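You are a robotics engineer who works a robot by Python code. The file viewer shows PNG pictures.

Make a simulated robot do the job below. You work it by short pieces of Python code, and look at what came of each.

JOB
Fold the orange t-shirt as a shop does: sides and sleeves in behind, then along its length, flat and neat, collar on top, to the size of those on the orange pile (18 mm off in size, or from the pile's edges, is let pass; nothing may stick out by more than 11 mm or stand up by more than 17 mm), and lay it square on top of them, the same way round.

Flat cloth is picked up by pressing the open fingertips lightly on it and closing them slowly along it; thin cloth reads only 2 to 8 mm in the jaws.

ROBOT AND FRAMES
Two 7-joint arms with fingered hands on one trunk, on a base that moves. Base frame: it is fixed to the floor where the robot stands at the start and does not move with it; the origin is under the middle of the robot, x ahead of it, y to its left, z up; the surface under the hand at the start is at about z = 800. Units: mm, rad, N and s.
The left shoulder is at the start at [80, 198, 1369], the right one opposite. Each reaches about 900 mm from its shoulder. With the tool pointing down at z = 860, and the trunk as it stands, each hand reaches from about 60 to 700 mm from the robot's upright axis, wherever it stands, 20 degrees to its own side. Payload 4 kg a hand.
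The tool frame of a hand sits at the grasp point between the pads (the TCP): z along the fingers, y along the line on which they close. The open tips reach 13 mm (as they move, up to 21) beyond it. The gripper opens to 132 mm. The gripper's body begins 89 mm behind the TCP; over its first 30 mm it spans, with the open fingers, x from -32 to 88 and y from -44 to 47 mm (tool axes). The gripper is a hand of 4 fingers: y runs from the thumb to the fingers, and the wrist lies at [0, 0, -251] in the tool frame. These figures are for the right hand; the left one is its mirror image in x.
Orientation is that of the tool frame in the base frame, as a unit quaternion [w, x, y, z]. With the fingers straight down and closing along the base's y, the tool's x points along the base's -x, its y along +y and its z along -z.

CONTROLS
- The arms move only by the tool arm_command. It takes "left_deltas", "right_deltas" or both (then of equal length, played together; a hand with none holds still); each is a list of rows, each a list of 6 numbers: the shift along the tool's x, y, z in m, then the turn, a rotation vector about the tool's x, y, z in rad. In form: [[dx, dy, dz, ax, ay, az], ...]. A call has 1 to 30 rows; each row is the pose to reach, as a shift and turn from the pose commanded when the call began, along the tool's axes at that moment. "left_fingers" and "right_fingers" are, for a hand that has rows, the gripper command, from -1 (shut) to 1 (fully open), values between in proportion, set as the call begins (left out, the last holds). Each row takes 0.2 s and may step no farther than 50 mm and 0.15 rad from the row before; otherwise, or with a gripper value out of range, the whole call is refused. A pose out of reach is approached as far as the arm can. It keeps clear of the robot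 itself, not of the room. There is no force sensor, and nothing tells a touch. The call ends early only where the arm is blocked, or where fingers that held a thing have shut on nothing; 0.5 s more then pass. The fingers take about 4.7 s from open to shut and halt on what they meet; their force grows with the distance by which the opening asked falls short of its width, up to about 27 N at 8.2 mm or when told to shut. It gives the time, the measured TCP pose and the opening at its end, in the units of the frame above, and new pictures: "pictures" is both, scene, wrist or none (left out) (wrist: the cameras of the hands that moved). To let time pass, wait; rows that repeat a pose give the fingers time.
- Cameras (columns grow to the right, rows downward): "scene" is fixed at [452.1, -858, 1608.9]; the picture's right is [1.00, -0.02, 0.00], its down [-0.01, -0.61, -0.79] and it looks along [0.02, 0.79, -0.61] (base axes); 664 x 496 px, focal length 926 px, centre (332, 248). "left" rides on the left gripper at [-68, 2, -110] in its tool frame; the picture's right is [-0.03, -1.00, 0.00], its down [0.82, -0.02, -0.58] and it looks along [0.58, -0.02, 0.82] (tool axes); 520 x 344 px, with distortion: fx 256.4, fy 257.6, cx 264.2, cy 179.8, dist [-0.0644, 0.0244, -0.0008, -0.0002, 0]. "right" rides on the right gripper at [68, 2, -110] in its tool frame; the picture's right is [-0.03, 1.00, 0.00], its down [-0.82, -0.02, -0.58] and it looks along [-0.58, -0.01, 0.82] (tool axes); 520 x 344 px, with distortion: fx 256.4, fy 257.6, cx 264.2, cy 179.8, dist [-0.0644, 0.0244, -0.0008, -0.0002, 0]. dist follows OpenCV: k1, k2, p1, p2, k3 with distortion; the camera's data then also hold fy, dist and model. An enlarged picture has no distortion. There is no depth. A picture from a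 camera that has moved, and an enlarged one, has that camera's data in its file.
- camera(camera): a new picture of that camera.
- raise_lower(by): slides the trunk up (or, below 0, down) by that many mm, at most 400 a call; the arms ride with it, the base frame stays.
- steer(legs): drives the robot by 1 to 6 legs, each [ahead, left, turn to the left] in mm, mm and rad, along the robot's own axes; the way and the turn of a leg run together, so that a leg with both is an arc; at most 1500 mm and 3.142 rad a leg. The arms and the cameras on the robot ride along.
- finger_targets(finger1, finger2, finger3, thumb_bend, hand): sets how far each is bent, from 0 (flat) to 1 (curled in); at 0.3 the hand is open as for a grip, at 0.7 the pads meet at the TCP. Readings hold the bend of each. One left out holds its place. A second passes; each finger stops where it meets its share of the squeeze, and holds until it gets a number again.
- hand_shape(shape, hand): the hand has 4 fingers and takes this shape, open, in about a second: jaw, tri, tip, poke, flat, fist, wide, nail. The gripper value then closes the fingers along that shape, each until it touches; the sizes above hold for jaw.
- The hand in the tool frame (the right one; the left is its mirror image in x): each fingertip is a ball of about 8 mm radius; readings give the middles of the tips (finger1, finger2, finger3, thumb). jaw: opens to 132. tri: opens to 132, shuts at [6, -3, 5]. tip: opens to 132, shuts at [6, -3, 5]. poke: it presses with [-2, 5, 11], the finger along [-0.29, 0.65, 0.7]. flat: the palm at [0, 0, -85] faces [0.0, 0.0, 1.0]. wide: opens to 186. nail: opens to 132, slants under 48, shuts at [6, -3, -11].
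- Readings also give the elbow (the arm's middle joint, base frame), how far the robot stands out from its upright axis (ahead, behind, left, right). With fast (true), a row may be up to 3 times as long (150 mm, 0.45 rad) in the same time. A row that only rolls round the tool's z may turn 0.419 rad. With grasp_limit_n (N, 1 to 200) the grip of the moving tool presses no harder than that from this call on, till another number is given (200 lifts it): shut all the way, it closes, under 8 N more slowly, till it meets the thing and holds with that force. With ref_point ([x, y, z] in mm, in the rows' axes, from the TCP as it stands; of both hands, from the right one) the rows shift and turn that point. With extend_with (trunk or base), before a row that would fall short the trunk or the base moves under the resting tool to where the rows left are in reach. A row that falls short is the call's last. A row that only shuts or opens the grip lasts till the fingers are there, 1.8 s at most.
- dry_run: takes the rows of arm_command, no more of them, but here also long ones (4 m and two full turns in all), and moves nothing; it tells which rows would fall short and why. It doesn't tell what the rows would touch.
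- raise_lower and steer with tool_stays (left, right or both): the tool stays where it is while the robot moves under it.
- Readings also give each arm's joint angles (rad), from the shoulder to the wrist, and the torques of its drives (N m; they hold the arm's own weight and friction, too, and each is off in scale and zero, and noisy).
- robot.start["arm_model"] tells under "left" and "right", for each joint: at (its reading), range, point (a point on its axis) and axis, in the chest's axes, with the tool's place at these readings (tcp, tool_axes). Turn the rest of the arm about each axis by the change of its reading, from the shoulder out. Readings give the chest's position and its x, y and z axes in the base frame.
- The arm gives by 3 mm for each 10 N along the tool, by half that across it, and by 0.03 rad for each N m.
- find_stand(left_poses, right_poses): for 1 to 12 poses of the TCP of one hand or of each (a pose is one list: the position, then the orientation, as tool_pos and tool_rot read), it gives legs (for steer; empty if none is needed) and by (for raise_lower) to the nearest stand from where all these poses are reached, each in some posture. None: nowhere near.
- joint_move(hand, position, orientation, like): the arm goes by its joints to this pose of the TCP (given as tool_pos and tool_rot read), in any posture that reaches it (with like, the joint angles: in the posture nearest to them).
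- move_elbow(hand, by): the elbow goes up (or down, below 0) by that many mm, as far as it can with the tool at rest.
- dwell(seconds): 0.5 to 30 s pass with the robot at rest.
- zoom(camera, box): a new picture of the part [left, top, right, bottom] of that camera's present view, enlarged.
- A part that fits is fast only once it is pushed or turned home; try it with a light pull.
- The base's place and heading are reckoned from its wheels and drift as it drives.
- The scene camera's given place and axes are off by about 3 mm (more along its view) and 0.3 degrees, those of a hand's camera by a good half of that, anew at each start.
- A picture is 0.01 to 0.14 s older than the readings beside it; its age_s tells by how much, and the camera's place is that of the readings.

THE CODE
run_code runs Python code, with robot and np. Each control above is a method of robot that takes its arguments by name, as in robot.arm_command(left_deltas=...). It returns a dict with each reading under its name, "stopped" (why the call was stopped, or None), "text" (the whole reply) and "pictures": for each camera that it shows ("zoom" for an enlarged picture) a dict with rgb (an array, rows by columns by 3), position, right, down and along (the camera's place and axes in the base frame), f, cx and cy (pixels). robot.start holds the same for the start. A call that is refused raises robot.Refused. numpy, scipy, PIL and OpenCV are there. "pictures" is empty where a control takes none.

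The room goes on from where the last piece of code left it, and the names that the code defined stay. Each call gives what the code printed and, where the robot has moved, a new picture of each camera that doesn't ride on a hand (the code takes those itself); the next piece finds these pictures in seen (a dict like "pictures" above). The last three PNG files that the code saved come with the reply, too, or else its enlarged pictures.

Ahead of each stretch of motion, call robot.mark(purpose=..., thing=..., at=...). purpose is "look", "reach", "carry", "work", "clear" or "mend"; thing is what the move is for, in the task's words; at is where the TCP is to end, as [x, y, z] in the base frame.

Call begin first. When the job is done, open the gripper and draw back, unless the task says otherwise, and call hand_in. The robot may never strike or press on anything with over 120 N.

Request:
begin()

```text
The code runs in /workdir/runs/start0.
clock: 0.0
left_tool_pos: [361.5, 143.0, 998.9]
left_tool_rot: [0.0, 0.0, 1.0, 0.001]
left_grip_width: 131.9
left_shape: jaw
left_bend: [0.3, 0.3, 0.3, 0.3]
left_fingertips: [[-18.1, 73.5, 5.5], [17.7, 73.2, 5.2], [17.8, -73.9, 4.9], [-18.2, -73.4, 4.8]]
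left_joint angles: [-0.192, -0.944, 1.583, 1.358, 2.032, 2.653, -2.487]
left_joint torques: [0.51, 3.91, 11.76, 6.25, -0.02, 0.03, -0.02]
left_elbow: [73.0, 199.0, 1157.0]
right_tool_pos: [332.5, -200.8, 1022.1]
right_tool_rot: [0.0, 0.0, 1.0, 0.0]
right_grip_width: 131.9
right_shape: jaw
right_bend: [0.3, 0.3, 0.3, 0.3]
right_fingertips: [[18.3, 73.7, 5.5], [-17.6, 73.9, 5.0], [-17.7, -73.6, 4.6], [18.0, -73.4, 4.5]]
right_joint angles: [0.012, -1.084, 1.597, 1.548, 1.848, 2.861, 0.264]
right_joint torques: [-0.33, 1.86, 11.22, 6.81, -0.03, -0.09, 0.0]
right_elbow: [45.0, -197.0, 1162.0]
trunk travel left (down, up): [-779.0, 61.0]
robot x, y, heading: [-2.9, 3.5, -0.0]
stands out: [460.0, 280.0, 290.0, 280.0]
chest position: [0.9, -0.1, 1369.2]
chest axes: [[1.0, 0.0, -0.0007], [0.0, 1.0, 0.0001], [0.0007, -0.0001, 1.0]]
at 0 s; pictures: scene
```

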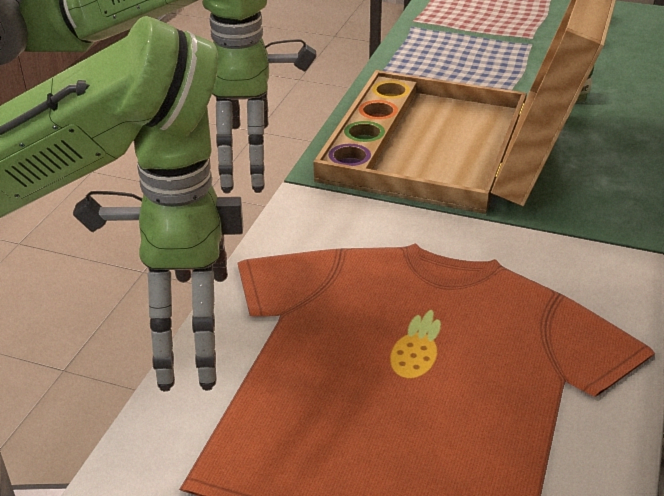

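```python
from PIL import Image
import cv2, json
print({k:(v if k not in('pictures','arm_model') else None) for k,v in robot.start.items() if k!='text'})
print(robot.start['arm_model'])
for c in ['left','right','scene']:
    r=robot.camera(camera=c)
    p=r['pictures'][c]
    print(c,{k:v for k,v in p.items() if k!='rgb'})
    Image.fromarray(p['rgb']).resize((p['rgb'].shape[1]*2,p['rgb'].shape[0]*2),Image.LANCZOS).save(f'{c}0.png')
```

```text
{'stopped': None, 'clock': 0.0, 'left_tool_pos': [361.5, 143.0, 998.9], 'left_tool_rot': [0.0, 0.0, 1.0, 0.001], 'left_grip_width': 131.9, 'left_shape': 'jaw', 'left_bend': [0.3, 0.3, 0.3, 0.3], 'left_fingertips': [[-18.1, 73.5, 5.5], [17.7, 73.2, 5.2], [17.8, -73.9, 4.9], [-18.2, -73.4, 4.8]], 'left_joint angles': [-0.192, -0.944, 1.583, 1.358, 2.032, 2.653, -2.487], 'left_joint torques': [0.51, 3.91, 11.76, 6.25, -0.02, 0.03, -0.02], 'left_elbow': [73.0, 199.0, 1157.0], 'right_tool_pos': [332.5, -200.8, 1022.1], 'right_tool_rot': [0.0, 0.0, 1.0, 0.0], 'right_grip_width': 131.9, 'right_shape': 'jaw', 'right_bend': [0.3, 0.3, 0.3, 0.3], 'right_fingertips': [[18.3, 73.7, 5.5], [-17.6, 73.9, 5.0], [-17.7, -73.6, 4.6], [18.0, -73.4, 4.5]], 'right_joint angles': [0.012, -1.084, 1.597, 1.548, 1.848, 2.861, 0.264], 'right_joint torques': [-0.33, 1.86, 11.22, 6.81, -0.03, -0.09, 0.0], 'right_elbow': [45.0, -197.0, 1162.0], 'trunk travel left (down, up)': [-779.0, 61.0], 'robot x, y, heading': [-2.9, 3.5, -0.0], 'stands out': [460.0, 280.0, 290.0, 280.0], 'chest position': [0.9, -0.1, 1369.2], 'chest axes': [[1.0, 0.0, -0.0007], [0.0, 1.0, 0.0001], [0.0007, -0.0001, 1.0]], 'pictures': None, 'arm_model': None}
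{'left': {'at': [-0.19286, -0.94387, 1.58249, 1.35787, 2.03121, 2.65377, -2.48762], 'range': [[-1.8675, 1.8675], [-1.15192, 2.16421], [-0.45379, 1.65806], [0.03491, 2.56563], [-2.86234, 2.86234], [-2.86234, 2.86234], [-3.00197, 3.00197]], 'point': [[79.0, 197.7, 100.2], [79.1, 197.6, 0.2], [-54.4, 223.7, -98.4], [72.4, 199.0, -211.7], [174.2, 179.1, -204.1], [359.6, 142.9, -118.3], [359.8, 142.9, -188.3]], 'axis': [[-0.0007, 0.0001, 1.0], [-0.1916, -0.9815, -0.0001], [-0.1916, -0.9815, -0.0001], [-0.1916, -0.9815, -0.0001], [-0.8936, 0.1745, -0.4136], [-0.6882, 0.5263, 0.4995], [-0.0018, -0.001, 1.0]], 'slides': [False, False, False, False, False, False, False], 'tcp': [360.1, 143.1, -369.7], 'tool_axes': [[-1.0, -0.0001, -0.0018], [-0.0001, 1.0, 0.001], [0.0018, 0.001, -1.0]]}, 'right': {'at': [0.01309, -1.08333, 1.59645, 1.54776, 1.84743, 2.86007, 0.26302], 'range': [[-1.8675, 1.8675], [-1.15192, 2.16421], [-0.45379, 1.65806], [0.03491, 2.56563], [-2.86234, 2.86234], [-2.86234, 2.86234], [-3.00197, 3.00197]], 'point': [[79.0, -197.4, 100.3], [79.1, -197.4, 0.2], [-69.3, -195.5, -78.5], [44.6, -197.0, -207.1], [147.7, -198.3, -192.9], [330.7, -200.7, -95.1], [330.8, -200.7, -165.1]], 'axis': [[0.0007, -0.0001, -1.0], [-0.0131, -0.9999, 0.0001], [-0.0131, -0.9999, 0.0001], [-0.0131, -0.9999, 0.0001], [0.8819, -0.0115, 0.4714], [0.8368, 0.2256, -0.4989], [0.0014, 0.0005, -1.0]], 'slides': [False, False, False, False, False, False, False], 'tcp': [331.0, -200.6, -346.4], 'tool_axes': [[-1.0, -0.0001, -0.0014], [-0.0001, 1.0, 0.0005], [0.0014, 0.0005, -1.0]]}}
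left {'position': array([ 429.8,  145. , 1107.8]), 'right': array([ 0.0239, -0.9997, -0.001 ]), 'down': array([-0.8159, -0.02  ,  0.5778]), 'along': array([-0.5777, -0.013 , -0.8162]), 'f': 256.4, 'cx': 264.2, 'cy': 179.8, 'fy': 257.6, 'dist': array([-0.0644,  0.0244, -0.0008, -0.0002,  0.    ]), 'model': 'radial', 'age_s': 0.046}
right {'position': array([ 264.7, -200.5, 1132. ]), 'right': array([2.690e-02, 9.997e-01, 4.000e-04]), 'down': array([ 0.8164, -0.0222,  0.5772]), 'along': array([ 0.577 , -0.0152, -0.8166]), 'f': 256.4, 'cx': 264.2, 'cy': 179.8, 'fy': 257.6, 'dist': array([-0.0644,  0.0244, -0.0008, -0.0002,  0.    ]), 'model': 'radial', 'age_s': 0.05}
scene {'position': array([ 452.1, -858. , 1608.9]), 'right': array([ 0.9998, -0.0196,  0.    ]), 'down': array([-0.0119, -0.6069, -0.7947]), 'along': array([ 0.0156,  0.7946, -0.607 ]), 'f': 925.5, 'cx': 332.0, 'cy': 248.0, 'age_s': 0.074}
at 0 s; pictures: left0.png, right0.png, scene0.png
```

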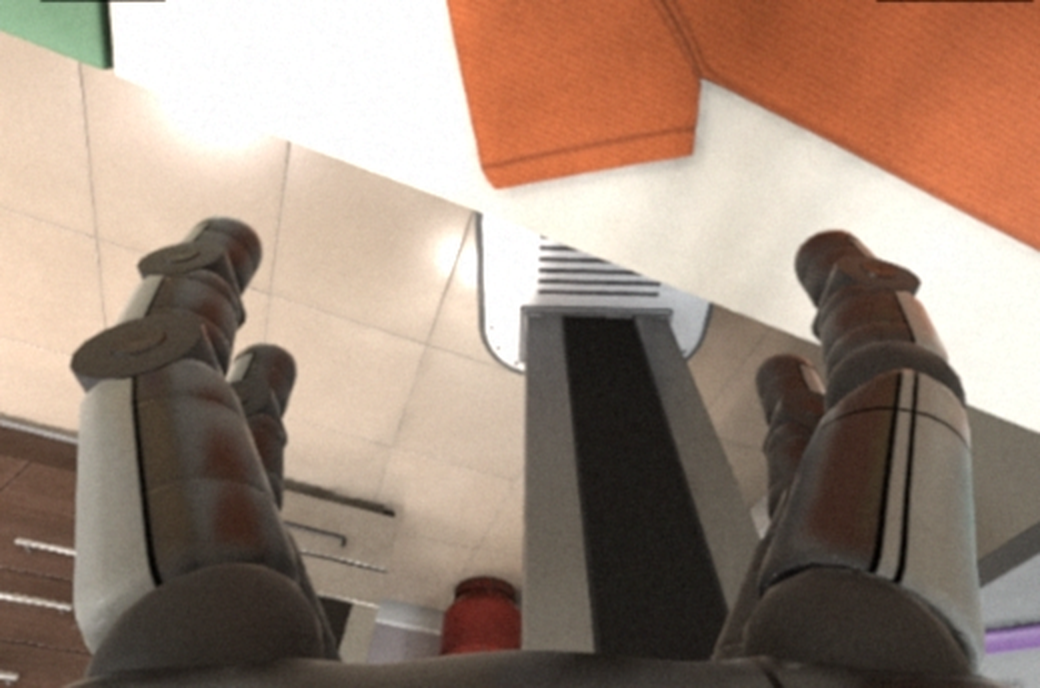

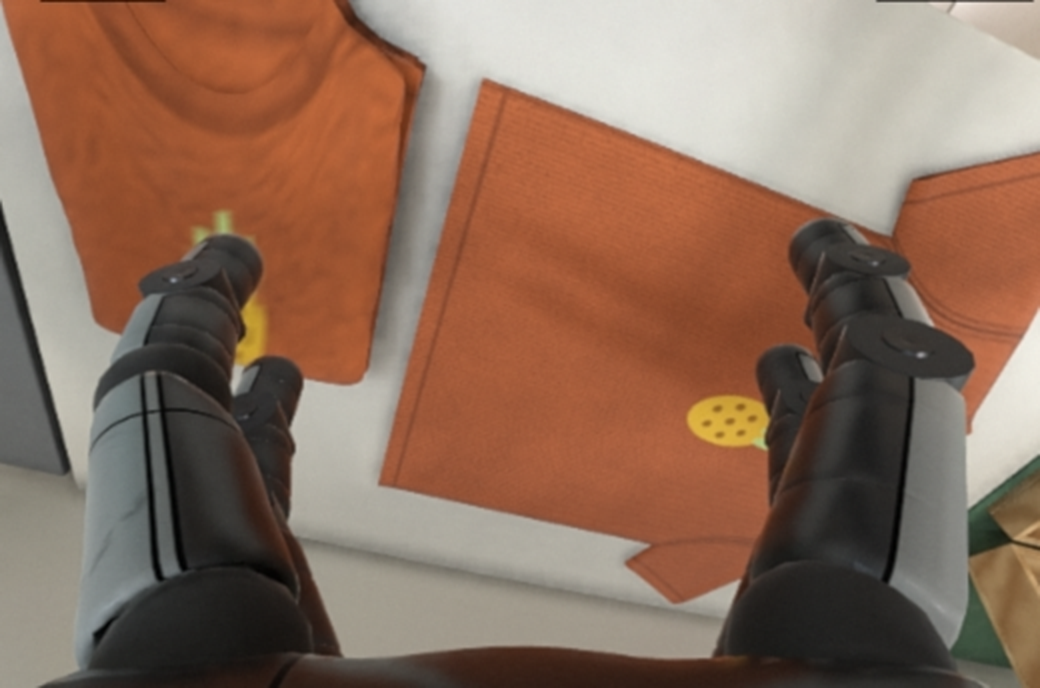

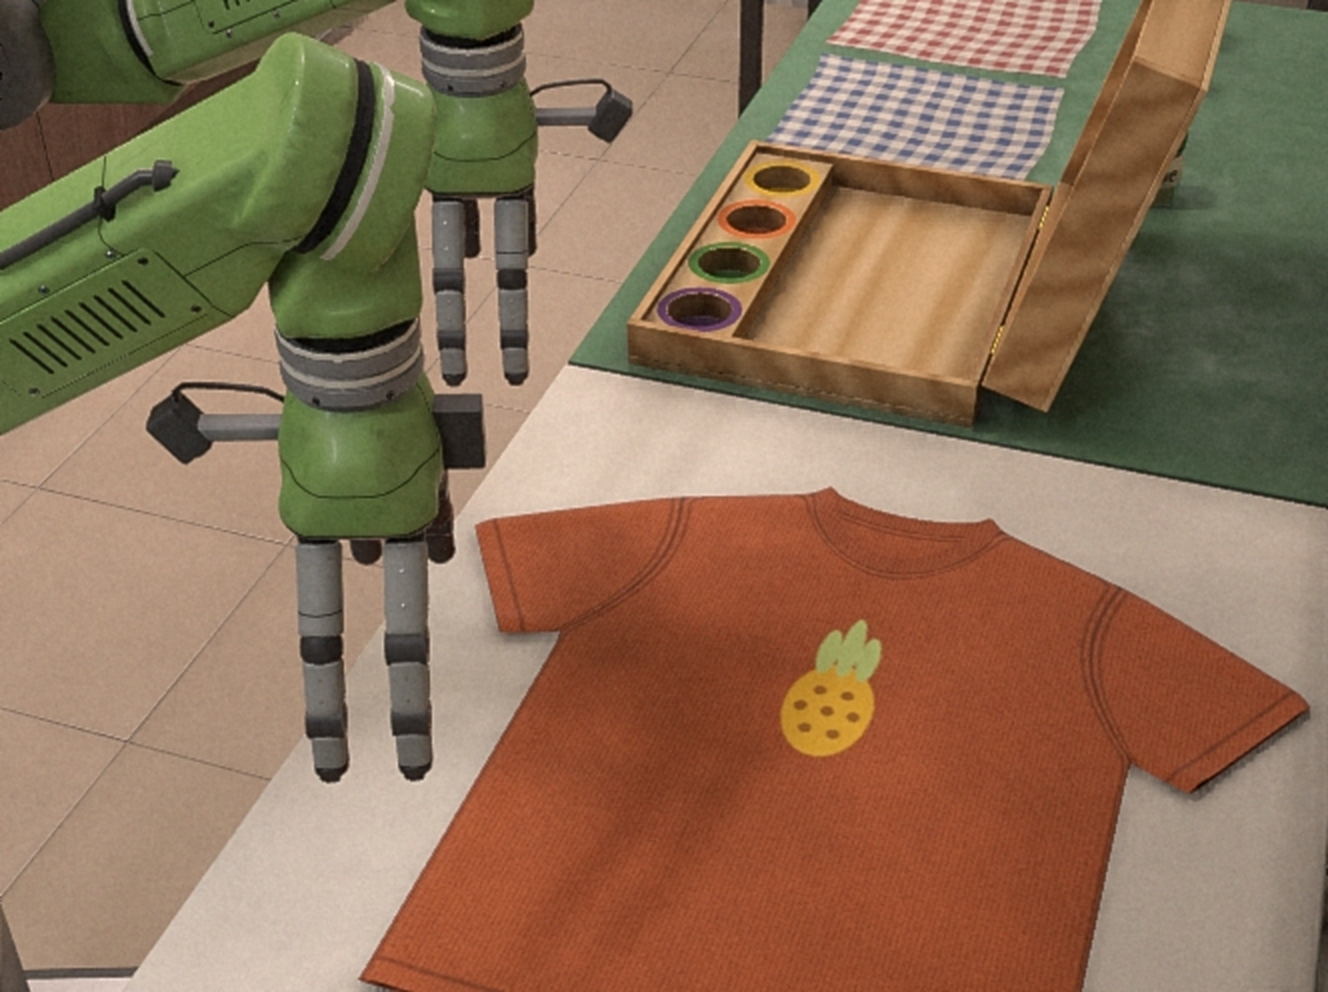

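```python
def proj(p,P):
    P=np.asarray(P,float); d=P-p['position']
    x=d@p['right']; y=d@p['down']; z=d@p['along']
    x=x/z; y=y/z
    if 'dist' in p and p['dist'] is not None:
        k1,k2,p1,p2,k3=p['dist']; r2=x*x+y*y
        f=1+k1*r2+k2*r2*r2+k3*r2**3
        x,y=x*f+2*p1*x*y+p2*(r2+2*x*x), y*f+p1*(r2+2*y*y)+2*p2*x*y
    u=p['f']*x+p['cx']; v=p.get('fy',p['f'])*y+p['cy']
    return np.stack([np.where(z>1,u,-1e4),np.where(z>1,v,-1e4)],-1)
def ray(p,u,v):
    x=(u-p['cx'])/p['f']; y=(v-p['cy'])/p.get('fy',p['f'])
    if 'dist' in p and p['dist'] is not None:
        q=cv2.undistortPoints(np.array([[[x,y]]],float),np.eye(3),np.array(p['dist']))[0,0]; x,y=q
    d=p['along']+x*p['right']+y*p['down']
    return d/np.linalg.norm(d)
def back(p,u,v,z=800):
    d=ray(p,u,v); t=(z-p['position'][2])/d[2]
    return p['position']+t*d
def ortho(p,z=800,xr=(100,1000),yr=(-750,400),s=1.0,grid=True):
    # picture: up = +x, left = +y
    xs=np.arange(xr[1],xr[0],-1/s); ys=np.arange(yr[1],yr[0],-1/s)
    X,Y=np.meshgrid(xs,ys,indexing='ij')
    uv=proj(p,np.stack([X,Y,np.full_like(X,z)],-1)).astype(np.float32)
    im=cv2.remap(p['rgb'],uv[...,0],uv[...,1],cv2.INTER_CUBIC)
    im=np.ascontiguousarray(im)
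    if grid:
        for x in range(int(np.ceil(xr[0]/100)*100),xr[1],100):
            r=int((xr[1]-x)*s); ov=im.copy(); cv2.line(ov,(0,r),(im.shape[1],r),(0,255,255),1); im=cv2.addWeighted(im,.6,ov,.4,0); cv2.putText(im,str(x),(2,r-2),0,0.4,(0,0,255),1)
        for y in range(int(np.ceil(yr[0]/100)*100),yr[1],100):
            c=int((yr[1]-y)*s); ov=im.copy(); cv2.line(ov,(c,0),(c,im.shape[0]),(0,255,255),1); im=cv2.addWeighted(im,.6,ov,.4,0); cv2.putText(im,str(y),(c+2,12),0,0.4,(0,0,255),1)
    return im
P0={c:robot.camera(camera=c)['pictures'][c] for c in ['left','right','scene']}
for c in P0: Image.fromarray(ortho(P0[c])).save(f'o_{c}.png')
```

```text
at 0 s; pictures: o_left.png, o_right.png, o_scene.png
```

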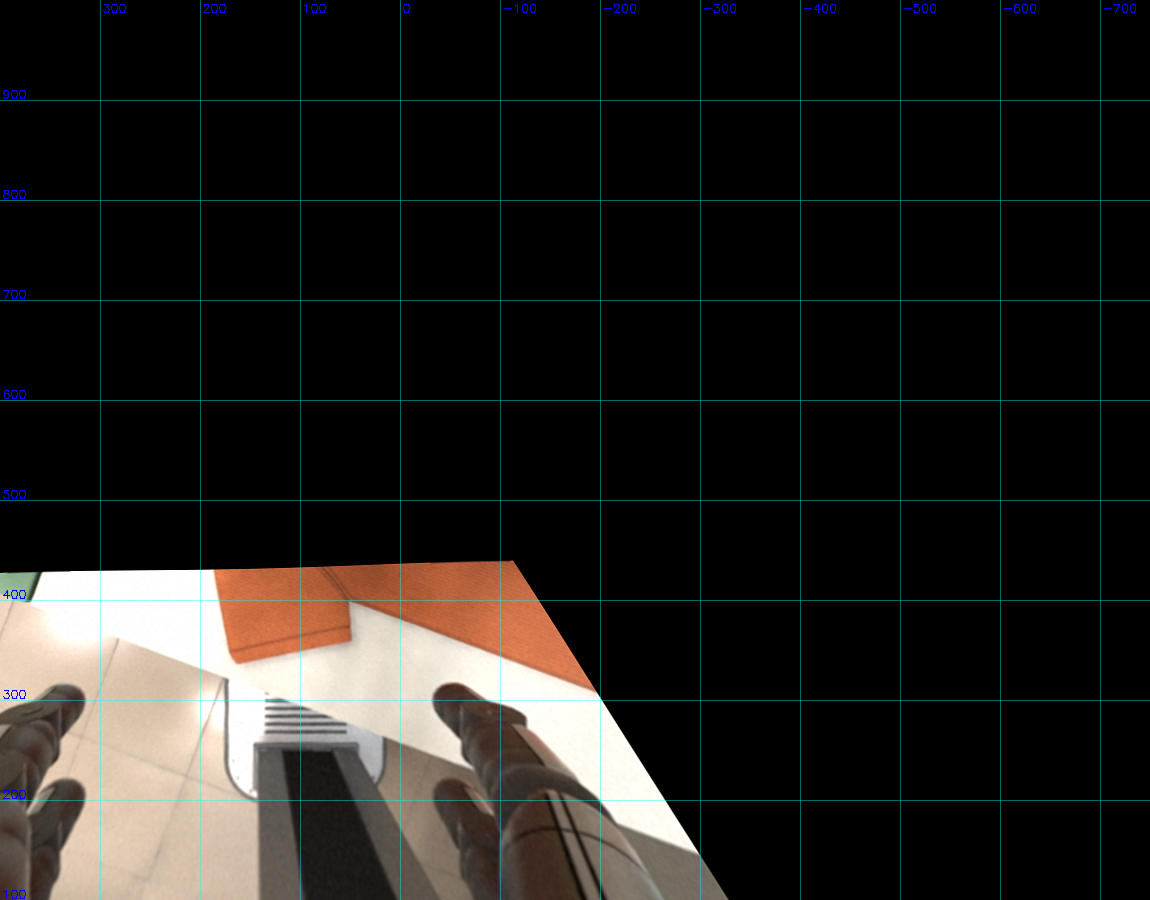

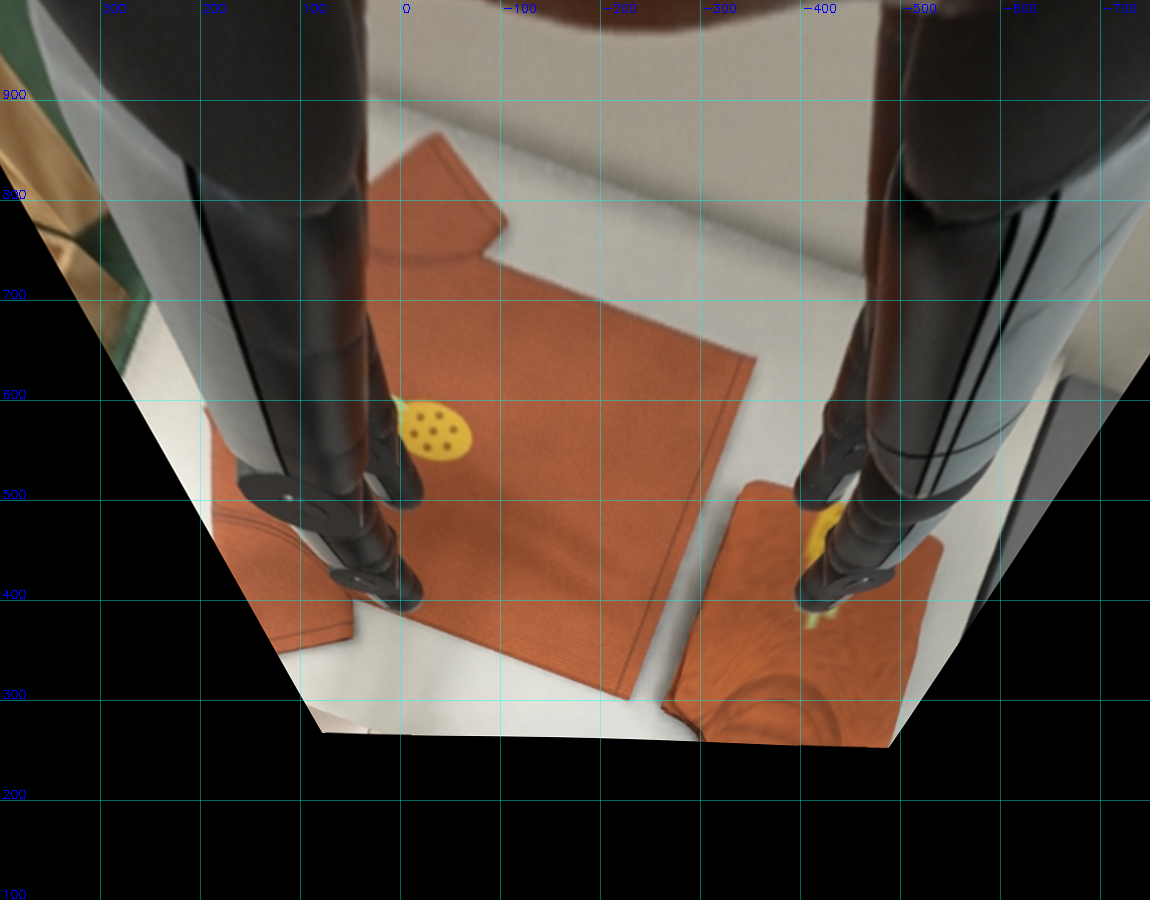

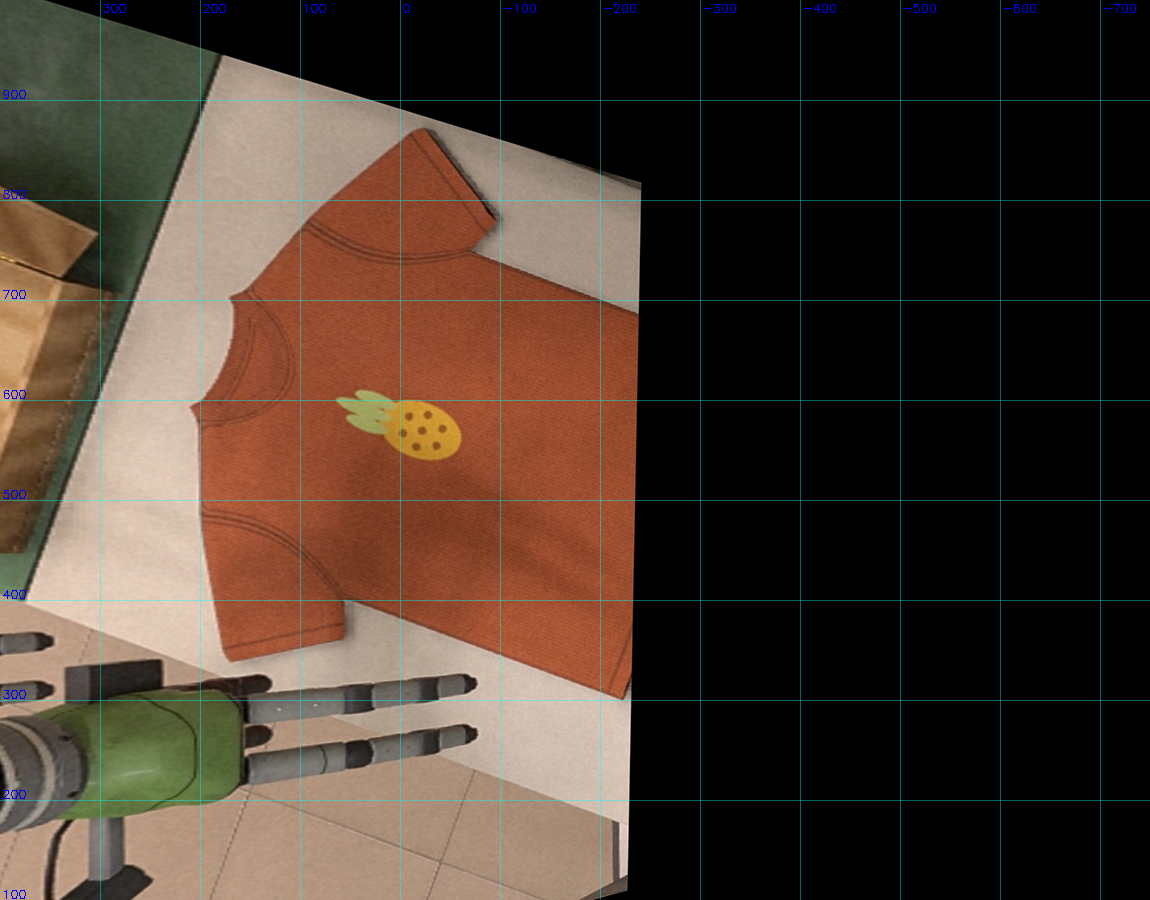

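```python
z1=robot.zoom(camera='scene',box=[540,300,664,410])['pictures']['zoom']
z2=robot.zoom(camera='scene',box=[390,225,520,320])['pictures']['zoom']
z3=robot.zoom(camera='right',box=[0,0,270,260])['pictures']['zoom']
for i,z in enumerate([z1,z2,z3]):
    print(z['rgb'].shape,{k:v for k,v in z.items() if k!='rgb'}); Image.fromarray(z['rgb']).save(f'z{i}.png')
```

```text
(496, 664, 3) {'position': array([ 452.1, -858. , 1608.9]), 'right': array([ 0.9998, -0.0196,  0.    ]), 'down': array([-0.0119, -0.6069, -0.7947]), 'along': array([ 0.0156,  0.7946, -0.607 ]), 'f': 4173.4, 'cx': -833.0, 'cy': -234.5, 'age_s': 0.074}
(496, 664, 3) {'position': array([ 452.1, -858. , 1608.9]), 'right': array([ 0.9998, -0.0196,  0.    ]), 'down': array([-0.0119, -0.6069, -0.7947]), 'along': array([ 0.0156,  0.7946, -0.607 ]), 'f': 4727.4, 'cx': -296.2, 'cy': 122.9, 'age_s': 0.074}
(347, 520, 3) {'position': array([ 264.7, -200.5, 1132. ]), 'right': array([2.690e-02, 9.997e-01, 4.000e-04]), 'down': array([ 0.8164, -0.0222,  0.5772]), 'along': array([ 0.577 , -0.0152, -0.8166]), 'f': 330.1, 'cx': 359.2, 'cy': 238.9, 'age_s': 0.05}
at 0 s; pictures: z0.png, z1.png, z2.png
```

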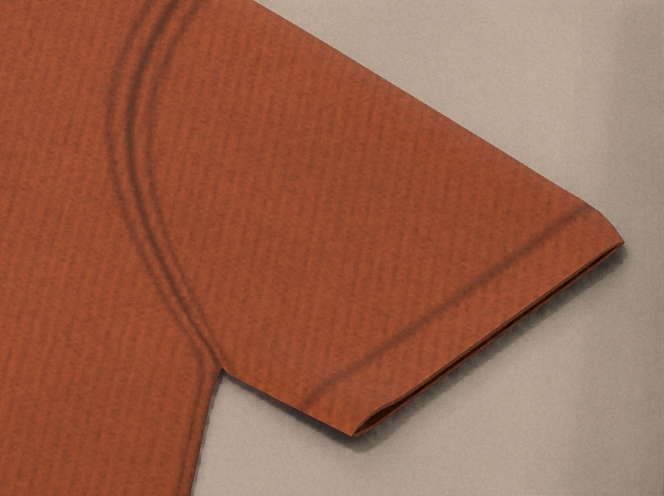

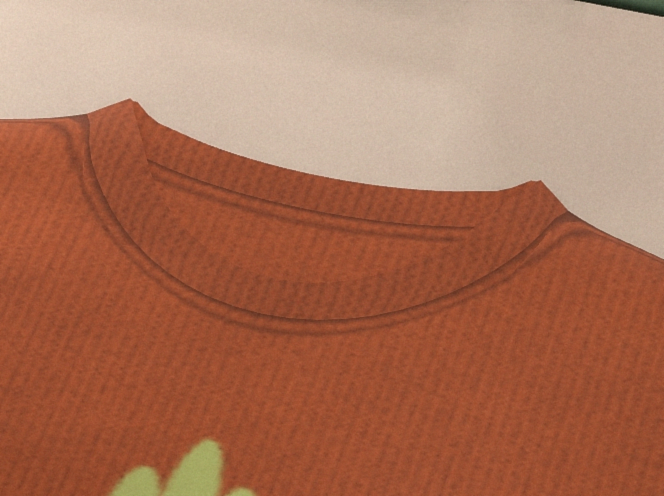

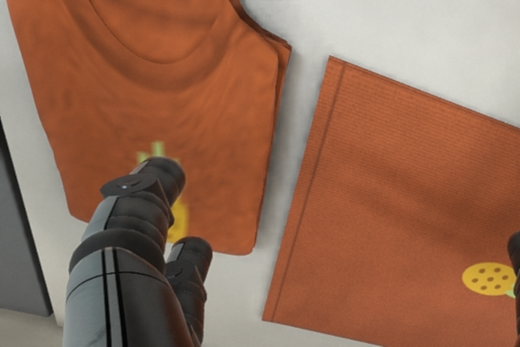

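```python
def tri(obs):
    A=np.zeros((3,3)); b=np.zeros(3)
    for p,(u,v) in obs:
        d=ray(p,u,v); M=np.eye(3)-np.outer(d,d); A+=M; b+=M@p['position']
    X=np.linalg.solve(A,b)
    res=[np.linalg.norm((np.eye(3)-np.outer(ray(p,*uv),ray(p,*uv)))@(X-p['position'])) for p,uv in obs]
    return X.round(1),np.round(res,1)
h=lambda a,b:((a+.5)/2-.5,(b+.5)/2-.5)
S,L,R=P0['scene'],P0['left'],P0['right']
print('near hem',tri([(S,h(360,979)),(R,h(484,78))]))
print('near armpit',tri([(S,h(558,631)),(R,h(891,236)),(L,h(701,79))]))
print('near cuff low',tri([(S,h(499,631)),(R,h(914,179)),(L,h(693,154))]))
print('near cuff top',tri([(S,h(475,524)),(L,h(496,188))]))
print('pine mid',tri([(S,h(827,711)),(R,h(726,421))]))
print('far cuff low',tri([(S,h(1190,792)),(R,h(626,563))]))
print('far cuff top',tri([(S,h(1309,708)),(R,h(675,603))]))
print('far armpit',tri([(S,h(1129,766)),(R,h(651,543))]))
print('table corner',tri([(S,h(569,364)),(L,h(108,68))]))
th=np.radians(20.0)
U=np.array([np.sin(th),np.cos(th),0]); V=np.array([np.cos(th),-np.sin(th),0])
def W(u,v,z=0): return u*U+v*V+np.array([0,0,z])
def uv(P): P=np.asarray(P,float); return np.array([P[0]*U[0]+P[1]*U[1],P[0]*V[0]+P[1]*V[1]]+([P[2]] if len(P)>2 else []))
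def orthoT(p,z=803,ur=(-520,560),vr=(150,920),s=1.0,grid=50,rgb=None):
    vs=np.arange(vr[1],vr[0],-1/s); us=np.arange(ur[1],ur[0],-1/s)
    Vv,Uu=np.meshgrid(vs,us,indexing='ij')
    Pw=Uu[...,None]*U+Vv[...,None]*V+np.array([0,0,z])
    q=proj(p,Pw).astype(np.float32)
    im=np.ascontiguousarray(cv2.remap(p['rgb'] if rgb is None else rgb,q[...,0],q[...,1],cv2.INTER_CUBIC))
    if grid:
        ov=im.copy()
        for v in range(int(np.ceil(vr[0]/grid)*grid),vr[1],grid):
            r=int(round((vr[1]-v)*s)); cv2.line(ov,(0,r),(im.shape[1],r),(0,255,255),1)
        for u in range(int(np.ceil(ur[0]/grid)*grid),ur[1],grid):
            c=int(round((ur[1]-u)*s)); cv2.line(ov,(c,0),(c,im.shape[0]),(0,255,255),1)
        im=cv2.addWeighted(im,.72,ov,.28,0)
        for v in range(int(np.ceil(vr[0]/grid)*grid),vr[1],grid):
            cv2.putText(im,str(v),(2,int((vr[1]-v)*s)-2),0,0.4,(60,60,255),1)
        for u in range(int(np.ceil(ur[0]/grid)*grid),ur[1],grid):
            cv2.putText(im,str(u),(int((ur[1]-u)*s)+2,12),0,0.4,(60,60,255),1)
    return im
Image.fromarray(orthoT(S)).save('a.png'); Image.fromarray(orthoT(R)).save('b.png')
```

```text
near hem (array([ 300.6, -226.5,  804.4]), array([1.4, 1.4]))
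near armpit (array([400.2,  50.9, 801.5]), array([2.6, 3.5, 1.7]))
near cuff low (array([361.4,  49.1, 804.2]), array([2.4, 2.8, 0.9]))
near cuff top (array([339.3, 162.3, 807.3]), array([0.2, 0.2]))
pine mid (array([566.7, -35.5, 807.5]), array([4.4, 4.4]))
far cuff low (array([ 775.8, -104.3,  805.1]), array([3.4, 3.4]))
far cuff top (array([867.4, -35. , 803.6]), array([4.5, 4.5]))
far armpit (array([745.7, -79.2, 801.4]), array([3.6, 3.6]))
table corner (array([399.9, 368.3, 805. ]), array([0.8, 0.8]))
at 0 s; pictures: a.png, b.png
```

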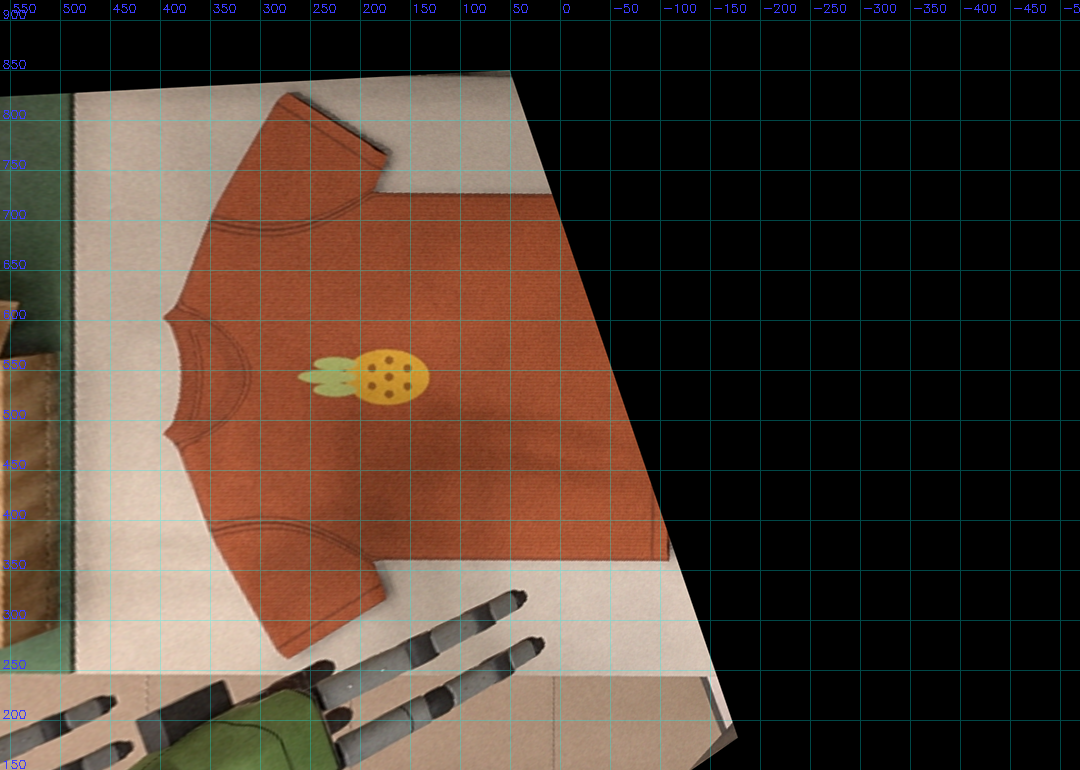

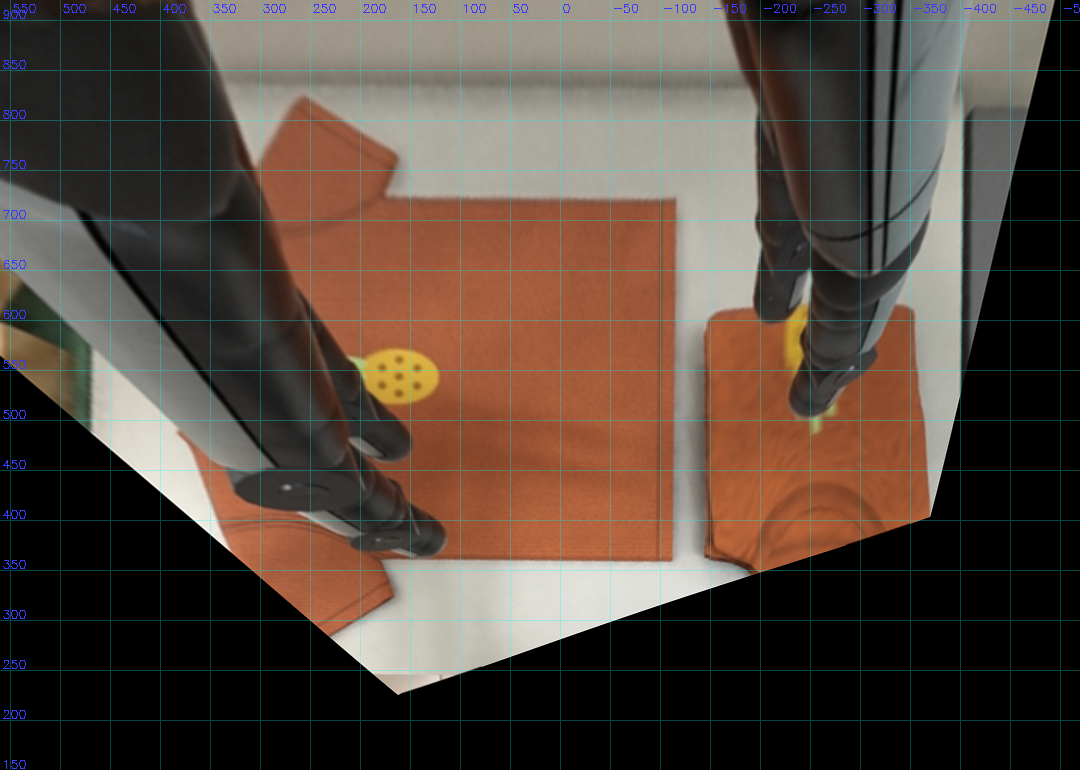

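```python
from scipy.spatial.transform import Rotation as Rot, Slerp
from scipy.optimize import least_squares
AM=robot.start['arm_model']
def fk(hand,q):
    m=AM[hand]; Rr=np.eye(3); t=np.zeros(3); pts=[]
    for i in range(7):
        a=np.array(m['axis'][i]); p=np.array(m['point'][i]); pts.append(Rr@p+t)
        Ri=Rot.from_rotvec(a/np.linalg.norm(a)*(q[i]-m['at'][i])).as_matrix()
        t=t+Rr@(p-Ri@p); Rr=Rr@Ri
    return Rr@np.array(m['tcp'])+t, Rr@np.array(m['tool_axes']).T, np.array(pts)
def ik(hand,P,Rm,q0=None):
    m=AM[hand]; q0=np.array(m['at'] if q0 is None else q0); lo,hi=np.array(m['range']).T
    def f(q):
        p,r,_=fk(hand,q); return np.r_[p-P,200*Rot.from_matrix(r@Rm.T).as_rotvec(),0.3*(q-q0)]
    s=least_squares(f,np.clip(q0,lo+.031,hi-.031),bounds=(lo+.03,hi-.03),max_nfev=80)
    return s.x,np.linalg.norm(s.fun[:6])
Z=np.array([0,0,1.])
def ori(yaw,tu=0,tv=0):
    # yaw: direction of tool x, degrees from +V towards +U; tu,tv: lean of the wrist towards +U,+V (deg)
    a=np.radians(yaw); x=np.cos(a)*V+np.sin(a)*U; z=-Z; y=np.cross(z,x)
    R0=np.stack([x,y,z],1)
    w=np.radians(tu)*U+np.radians(tv)*V
    return Rot.from_rotvec(np.cross(Z,w)).as_matrix()@R0
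def test(bu,bv,hd,cz,poses):
    a=np.radians(hd); xa=np.cos(a)*V+np.sin(a)*U; C=np.stack([xa,np.cross(Z,xa),Z],1); c=W(bu,bv,cz)
    q={'left':None,'right':None}
    for name,l,r in poses:
        out=[];pp={}
        for hnd,(u,v,z,yaw,tu,tv) in (('left',l),('right',r)):
            q[hnd],e=ik(hnd,C.T@(W(u,v,z)-c),C.T@ori(yaw,tu,tv),q[hnd]); out.append(f"{e:5.1f} {np.round(q[hnd],1)}")
            p,_,pts=fk(hnd,q[hnd]); pl=np.vstack([pts[1:],p-60*_[:,2]]); pp[hnd]=np.vstack([np.linspace(pl[i],pl[i+1],8) for i in range(len(pl)-1)])
        d=np.linalg.norm(pp['left'][:,None]-pp['right'][None],axis=-1).min()
        print(f"{name:8s}",out[0],'|',out[1],'gap',round(d))
poses=[('pinch1',(355,639,810,270,0,0),(-85,639,810,270,0,0)),
('top',(355,720,1200,270,0,-15),(-85,720,1200,270,0,-15)),
('lay',(355,345,820,270,0,-25),(-85,345,820,270,0,-25)),
('pinch2',(240,690,810,270,0,0),(-85,610,810,270,0,0)),
('lay2',(240,370,830,270,0,-20),(-85,445,830,270,0,-20)),
('pinch3',(-90,345,810,270,12,0),(-90,515,810,270,-12,0)),
('mid3',(140,345,1000,270,0,0),(140,515,1000,270,0,0)),
('lay3',(370,345,830,270,0,0),(370,515,830,270,-10,0)),
('top4',(100,420,1120,225,0,0),(-20,540,1120,225,0,0)),
('pile0',(-150,600,1100,180,0,0),(-320,600,1100,180,0,0)),
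('pile1',(-150,350,860,180,0,-20),(-320,350,860,180,0,-20))]
for b in [(50,90,5,1240),(40,110,10,1240)]:
    print(b); test(*b,poses)
```

```text
(50, 90, 5, 1240)
pinch1     0.0 [ 0.1  0.2  0.8  0.9  2.3  2.4 -1.1] |   0.0 [-0.  -0.1  1.1  0.8  2.3  2.3 -0.7] gap 395
top        0.0 [ 0.1  1.   1.2  0.1  2.   2.8 -1.4] |   4.2 [-0.   0.8  1.5  0.1  1.8  2.8 -1.2] gap 395
lay        0.0 [ 0.8 -0.9  0.6  2.3  2.8  2.  -1.5] |   0.0 [-0.7 -1.1  0.4  2.5  2.3  1.8  0.2] gap 291
pinch2     0.0 [-0.1  0.5  0.3  1.   2.3  2.4 -0.9] |   0.0 [-0.  -0.1  0.9  1.1  2.1  2.5 -0.9] gap 327
lay2       0.0 [-0.2 -0.7  0.3  2.5  2.3  2.2 -0.7] |   0.0 [-0.2 -0.8  0.7  2.2  2.3  2.2 -0.5] gap 333
pinch3     0.0 [-1.1 -0.   0.3  1.9  2.2  2.6 -0. ] |   0.0 [ 0.1 -0.5  1.   1.5  2.3  2.6 -1. ] gap 85
mid3      72.4 [-0.6 -1.1  1.4  2.   1.9  2.8 -0.7] |  29.1 [-0.6 -0.1  1.6  0.6  1.9  2.8 -0.6] gap 135
lay3       0.0 [ 0.5 -1.1  1.3  1.7  2.1  2.5 -1.5] |   0.0 [-0.9  0.6  0.6  0.5  2.6  1.9  0.4] gap 164
top4     123.0 [-0.6 -1.   1.6  2.   1.9  2.8 -1.5] | 132.1 [-0.2  0.4  1.6  0.1  1.9  2.8 -0.2] gap 204
pile0      0.0 [-0.8  1.2  0.5  0.3  1.9  2.8 -2.1] |  53.5 [ 0.5  0.4  1.6  0.1  1.9  2.8 -0.1] gap 156
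pile1      0.0 [-1.4  0.1  0.6  1.5  1.6  2.7 -1.6] |   0.0 [ 1.2 -1.   1.1  2.   2.5  2.5 -0.4] gap 86
(40, 110, 10, 1240)
pinch1     0.0 [ 0.   0.2  0.8  0.9  2.3  2.4 -1.1] |   0.0 [ 0.  -0.2  1.2  0.9  2.3  2.4 -0.7] gap 395
top        0.0 [ 0.   1.   1.2  0.1  2.   2.8 -1.4] |  23.0 [ 0.   0.7  1.6  0.1  1.8  2.8 -1.2] gap 395
lay        0.0 [ 0.7 -0.9  0.6  2.3  2.8  2.  -1.5] |   4.2 [-1.1 -1.1  0.4  2.5  2.   2.   0.6] gap 276
pinch2     0.0 [-0.2  0.5  0.3  1.   2.3  2.4 -0.9] |   0.0 [ 0.  -0.3  1.   1.2  2.1  2.6 -0.9] gap 326
lay2       0.0 [-0.2 -0.7  0.3  2.5  2.4  2.2 -0.7] |   0.0 [-0.2 -0.9  0.6  2.3  2.3  2.1 -0.4] gap 333
pinch3     0.0 [-1.2 -0.   0.3  1.9  2.2  2.6 -0. ] |   0.0 [ 0.2 -0.6  1.   1.6  2.3  2.6 -1. ] gap 86
mid3      73.6 [-0.7 -1.1  1.4  2.1  1.9  2.8 -0.8] |  43.1 [-0.6 -0.3  1.6  0.9  1.9  2.8 -0.5] gap 143
lay3       0.0 [ 0.4 -1.1  1.3  1.7  2.1  2.5 -1.6] |   0.0 [-0.8  0.5  0.7  0.6  2.6  2.   0.4] gap 167
top4     122.8 [-0.7 -1.   1.6  2.   1.9  2.8 -1.5] | 122.4 [-0.2 -0.8  1.6  1.7  1.9  2.8 -0.1] gap 194
pile0      0.0 [-0.9  1.2  0.6  0.3  1.9  2.8 -2.1] |  92.2 [ 0.6 -0.1  1.6  0.8  1.9  2.8 -0.1] gap 154
pile1      0.0 [-1.5  0.   0.6  1.5  1.6  2.7 -1.6] |   0.0 [ 1.5 -1.   1.1  2.   2.5  2.5 -0.6] gap 34
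at 0 s; pictures: none, as the robot has not moved
```

```python
for tilt in (0,20,40):
    print('tilt outward',tilt)
    for dz in range(-620,-60,60):
        s=''
        for r in range(100,860,40):
            Rm=Rot.from_rotvec([0,-np.radians(tilt),0]).as_matrix()@np.array([[0,-1,0],[-1,0,0],[0,0,-1.]])
            q,e=ik('right',np.array([79+r,-197.4,dz]),Rm,[0,-.3,.9,1.2,2.2,2.4,-.8])
            s+='#' if e<1.5 else '.'
        print(dz,s)
print(list(range(100,860,40)))
```

```text
tilt outward 0
-620 ###########........
-560 ############.......
-500 #############......
-440 ##############.....
-380 #.############.....
-320 ........######.....
-260 .........#####.....
-200 ..........####.....
-140 ............##.....
-80 .............#.....
tilt outward 20
-620 #############......
-560 ##############.....
-500 ###############....
-440 ..##############...
-380 ..##############...
-320 ..##############...
-260 ....############...
-200 .........#######...
-140 ..........######...
-80 ...........#####...
tilt outward 40
-620 .##................
-560 ..#................
-500 ..#..#########.....
-440 ...#############...
-380 ....#############..
-320 ....##############.
-260 ....##############.
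-200 ....##############.
-140 ....##############.
-80 .........#########.
[100, 140, 180, 220, 260, 300, 340, 380, 420, 460, 500, 540, 580, 620, 660, 700, 740, 780, 820]
at 0 s; pictures: none, as the robot has not moved
```

```python
def show(r):
    for k in r:
        if k in('pictures','text') or 'axes' in k or k=='stands out': continue
        print(k,r[k],end='; ')
    print()
def save(p,name,sc=2):
    Image.fromarray(p['rgb']).resize((int(p['rgb'].shape[1]*sc),int(p['rgb'].shape[0]*sc)),Image.LANCZOS).save(name)
def cam(c): return robot.camera(camera=c)['pictures'][c]
robot.mark(purpose='reach',thing='orange t-shirt',at=W(-82,639,810).round().tolist())
r=robot.steer(legs=[[0,0,-np.radians(13)]]); show(r)
R1=cam('right'); L1=cam('left'); S1=cam('scene')
save(R1,'a.png'); save(L1,'b.png'); Image.fromarray(orthoT(R1,z=835,ur=(-450,-50),vr=(280,680),s=2.2)).save('c.png')
```

```text
stopped None; clock 1.4; left_tool_pos [384.0, 59.3, 998.4]; left_tool_rot [0.0, 0.112, 0.994, 0.001]; left_grip_width 131.9; left_shape jaw; left_bend [0.3, 0.3, 0.3, 0.3]; left_fingertips [[-18.1, 73.5, 5.5], [17.7, 73.2, 5.2], [17.8, -73.9, 4.9], [-18.2, -73.4, 4.8]]; left_joint angles [-0.194, -0.944, 1.581, 1.358, 2.032, 2.653, -2.487]; left_joint torques [0.84, 3.39, 11.52, 6.69, 0.1, 0.0, -0.04]; left_elbow [116.0, 178.0, 1157.0]; right_tool_pos [279.5, -269.3, 1022.4]; right_tool_rot [0.0, 0.112, 0.994, 0.0]; right_grip_width 131.9; right_shape jaw; right_bend [0.3, 0.3, 0.3, 0.3]; right_fingertips [[18.3, 73.7, 5.5], [-17.6, 73.9, 5.0], [-17.7, -73.6, 4.6], [18.0, -73.4, 4.5]]; right_joint angles [0.014, -1.084, 1.599, 1.545, 1.847, 2.861, 0.262]; right_joint torques [-0.56, 1.39, 11.53, 6.36, -0.15, -0.03, -0.04]; right_elbow [1.0, -202.0, 1162.0]; trunk travel left (down, up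) [-779.0, 61.0]; robot x, y, heading [-1.0, 2.1, -0.225]; chest position [1.1, 0.4, 1369.2];
at 1 s; pictures: scene, a.png, b.png, c.png
```

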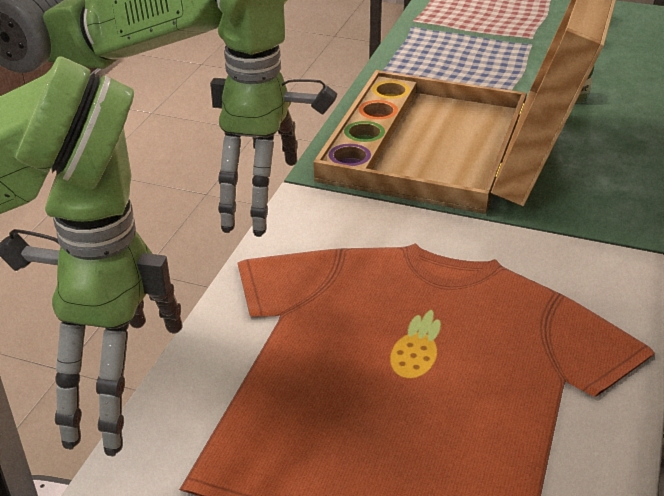

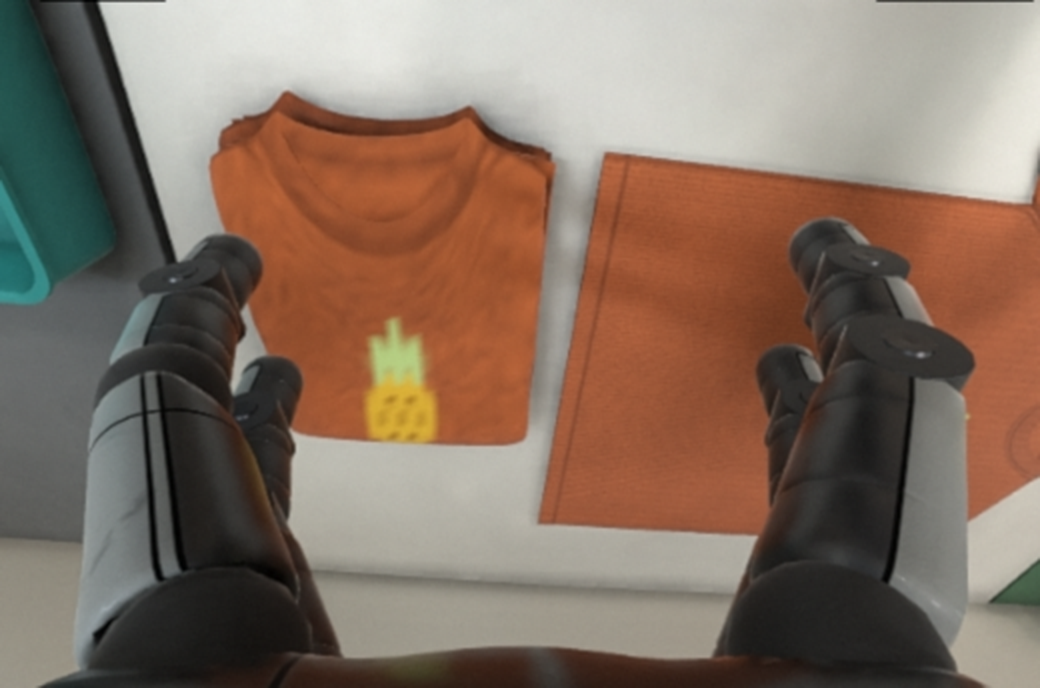

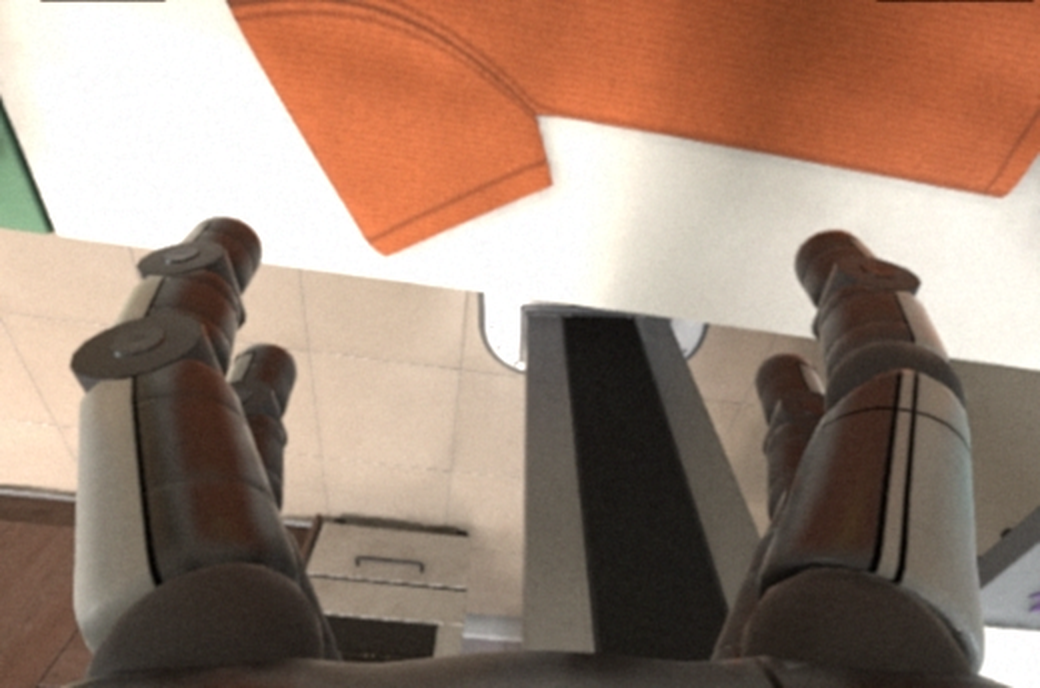

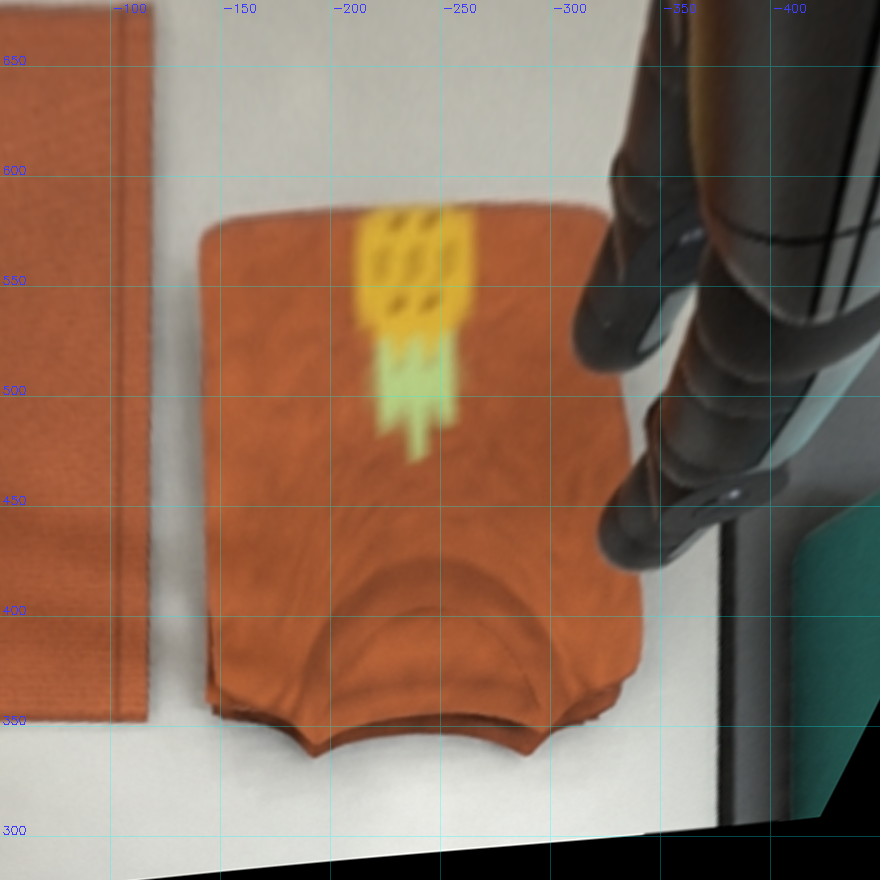

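```python
def sweep(pa,pb,ur,vr,zs,s=2):
    out=[]
    for z in zs:
        a=orthoT(pa,z,ur,vr,s,0).astype(float); b=orthoT(pb,z,ur,vr,s,0).astype(float)
        a=cv2.GaussianBlur(a,(0,0),2);b=cv2.GaussianBlur(b,(0,0),2)
        a-=a.mean((0,1)); b-=b.mean((0,1)); out.append((a*b).sum()/np.sqrt((a*a).sum()*(b*b).sum()))
    i=int(np.argmax(out)); return zs[i],round(out[i],3)
zs=np.arange(780,880,1)
print('collar',sweep(R,R1,(-290,-190),(395,440),zs))
print('leaf',sweep(R,R1,(-255,-225),(455,482),zs))
print('far left corner',sweep(R,R1,(-165,-128),(550,600),zs))
print('near left',sweep(R,R1,(-165,-128),(350,400),zs))
print('left side',sweep(R,R1,(-165,-128),(420,520),zs))
print('hem near',sweep(R,R1,(-125,-80),(345,400),zs))
print('hem far',sweep(R,R1,(-135,-80),(690,740),zs))
ims=[orthoT(p,z=845,ur=(-380,-100),vr=(310,610),s=2.5) for p in (R,R1)]
Image.fromarray(np.hstack(ims)).save('a.png')
z=robot.zoom(camera='right',box=[90,30,300,240])['pictures']['zoom']; save(z,'b.png',2)
```

```text
collar (np.int64(837), np.float64(0.778))
leaf (np.int64(837), np.float64(0.985))
far left corner (np.int64(836), np.float64(0.984))
near left (np.int64(816), np.float64(0.954))
left side (np.int64(819), np.float64(0.858))
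hem near (np.int64(802), np.float64(0.989))
hem far (np.int64(803), np.float64(0.992))
at 1 s; pictures: a.png, b.png
```

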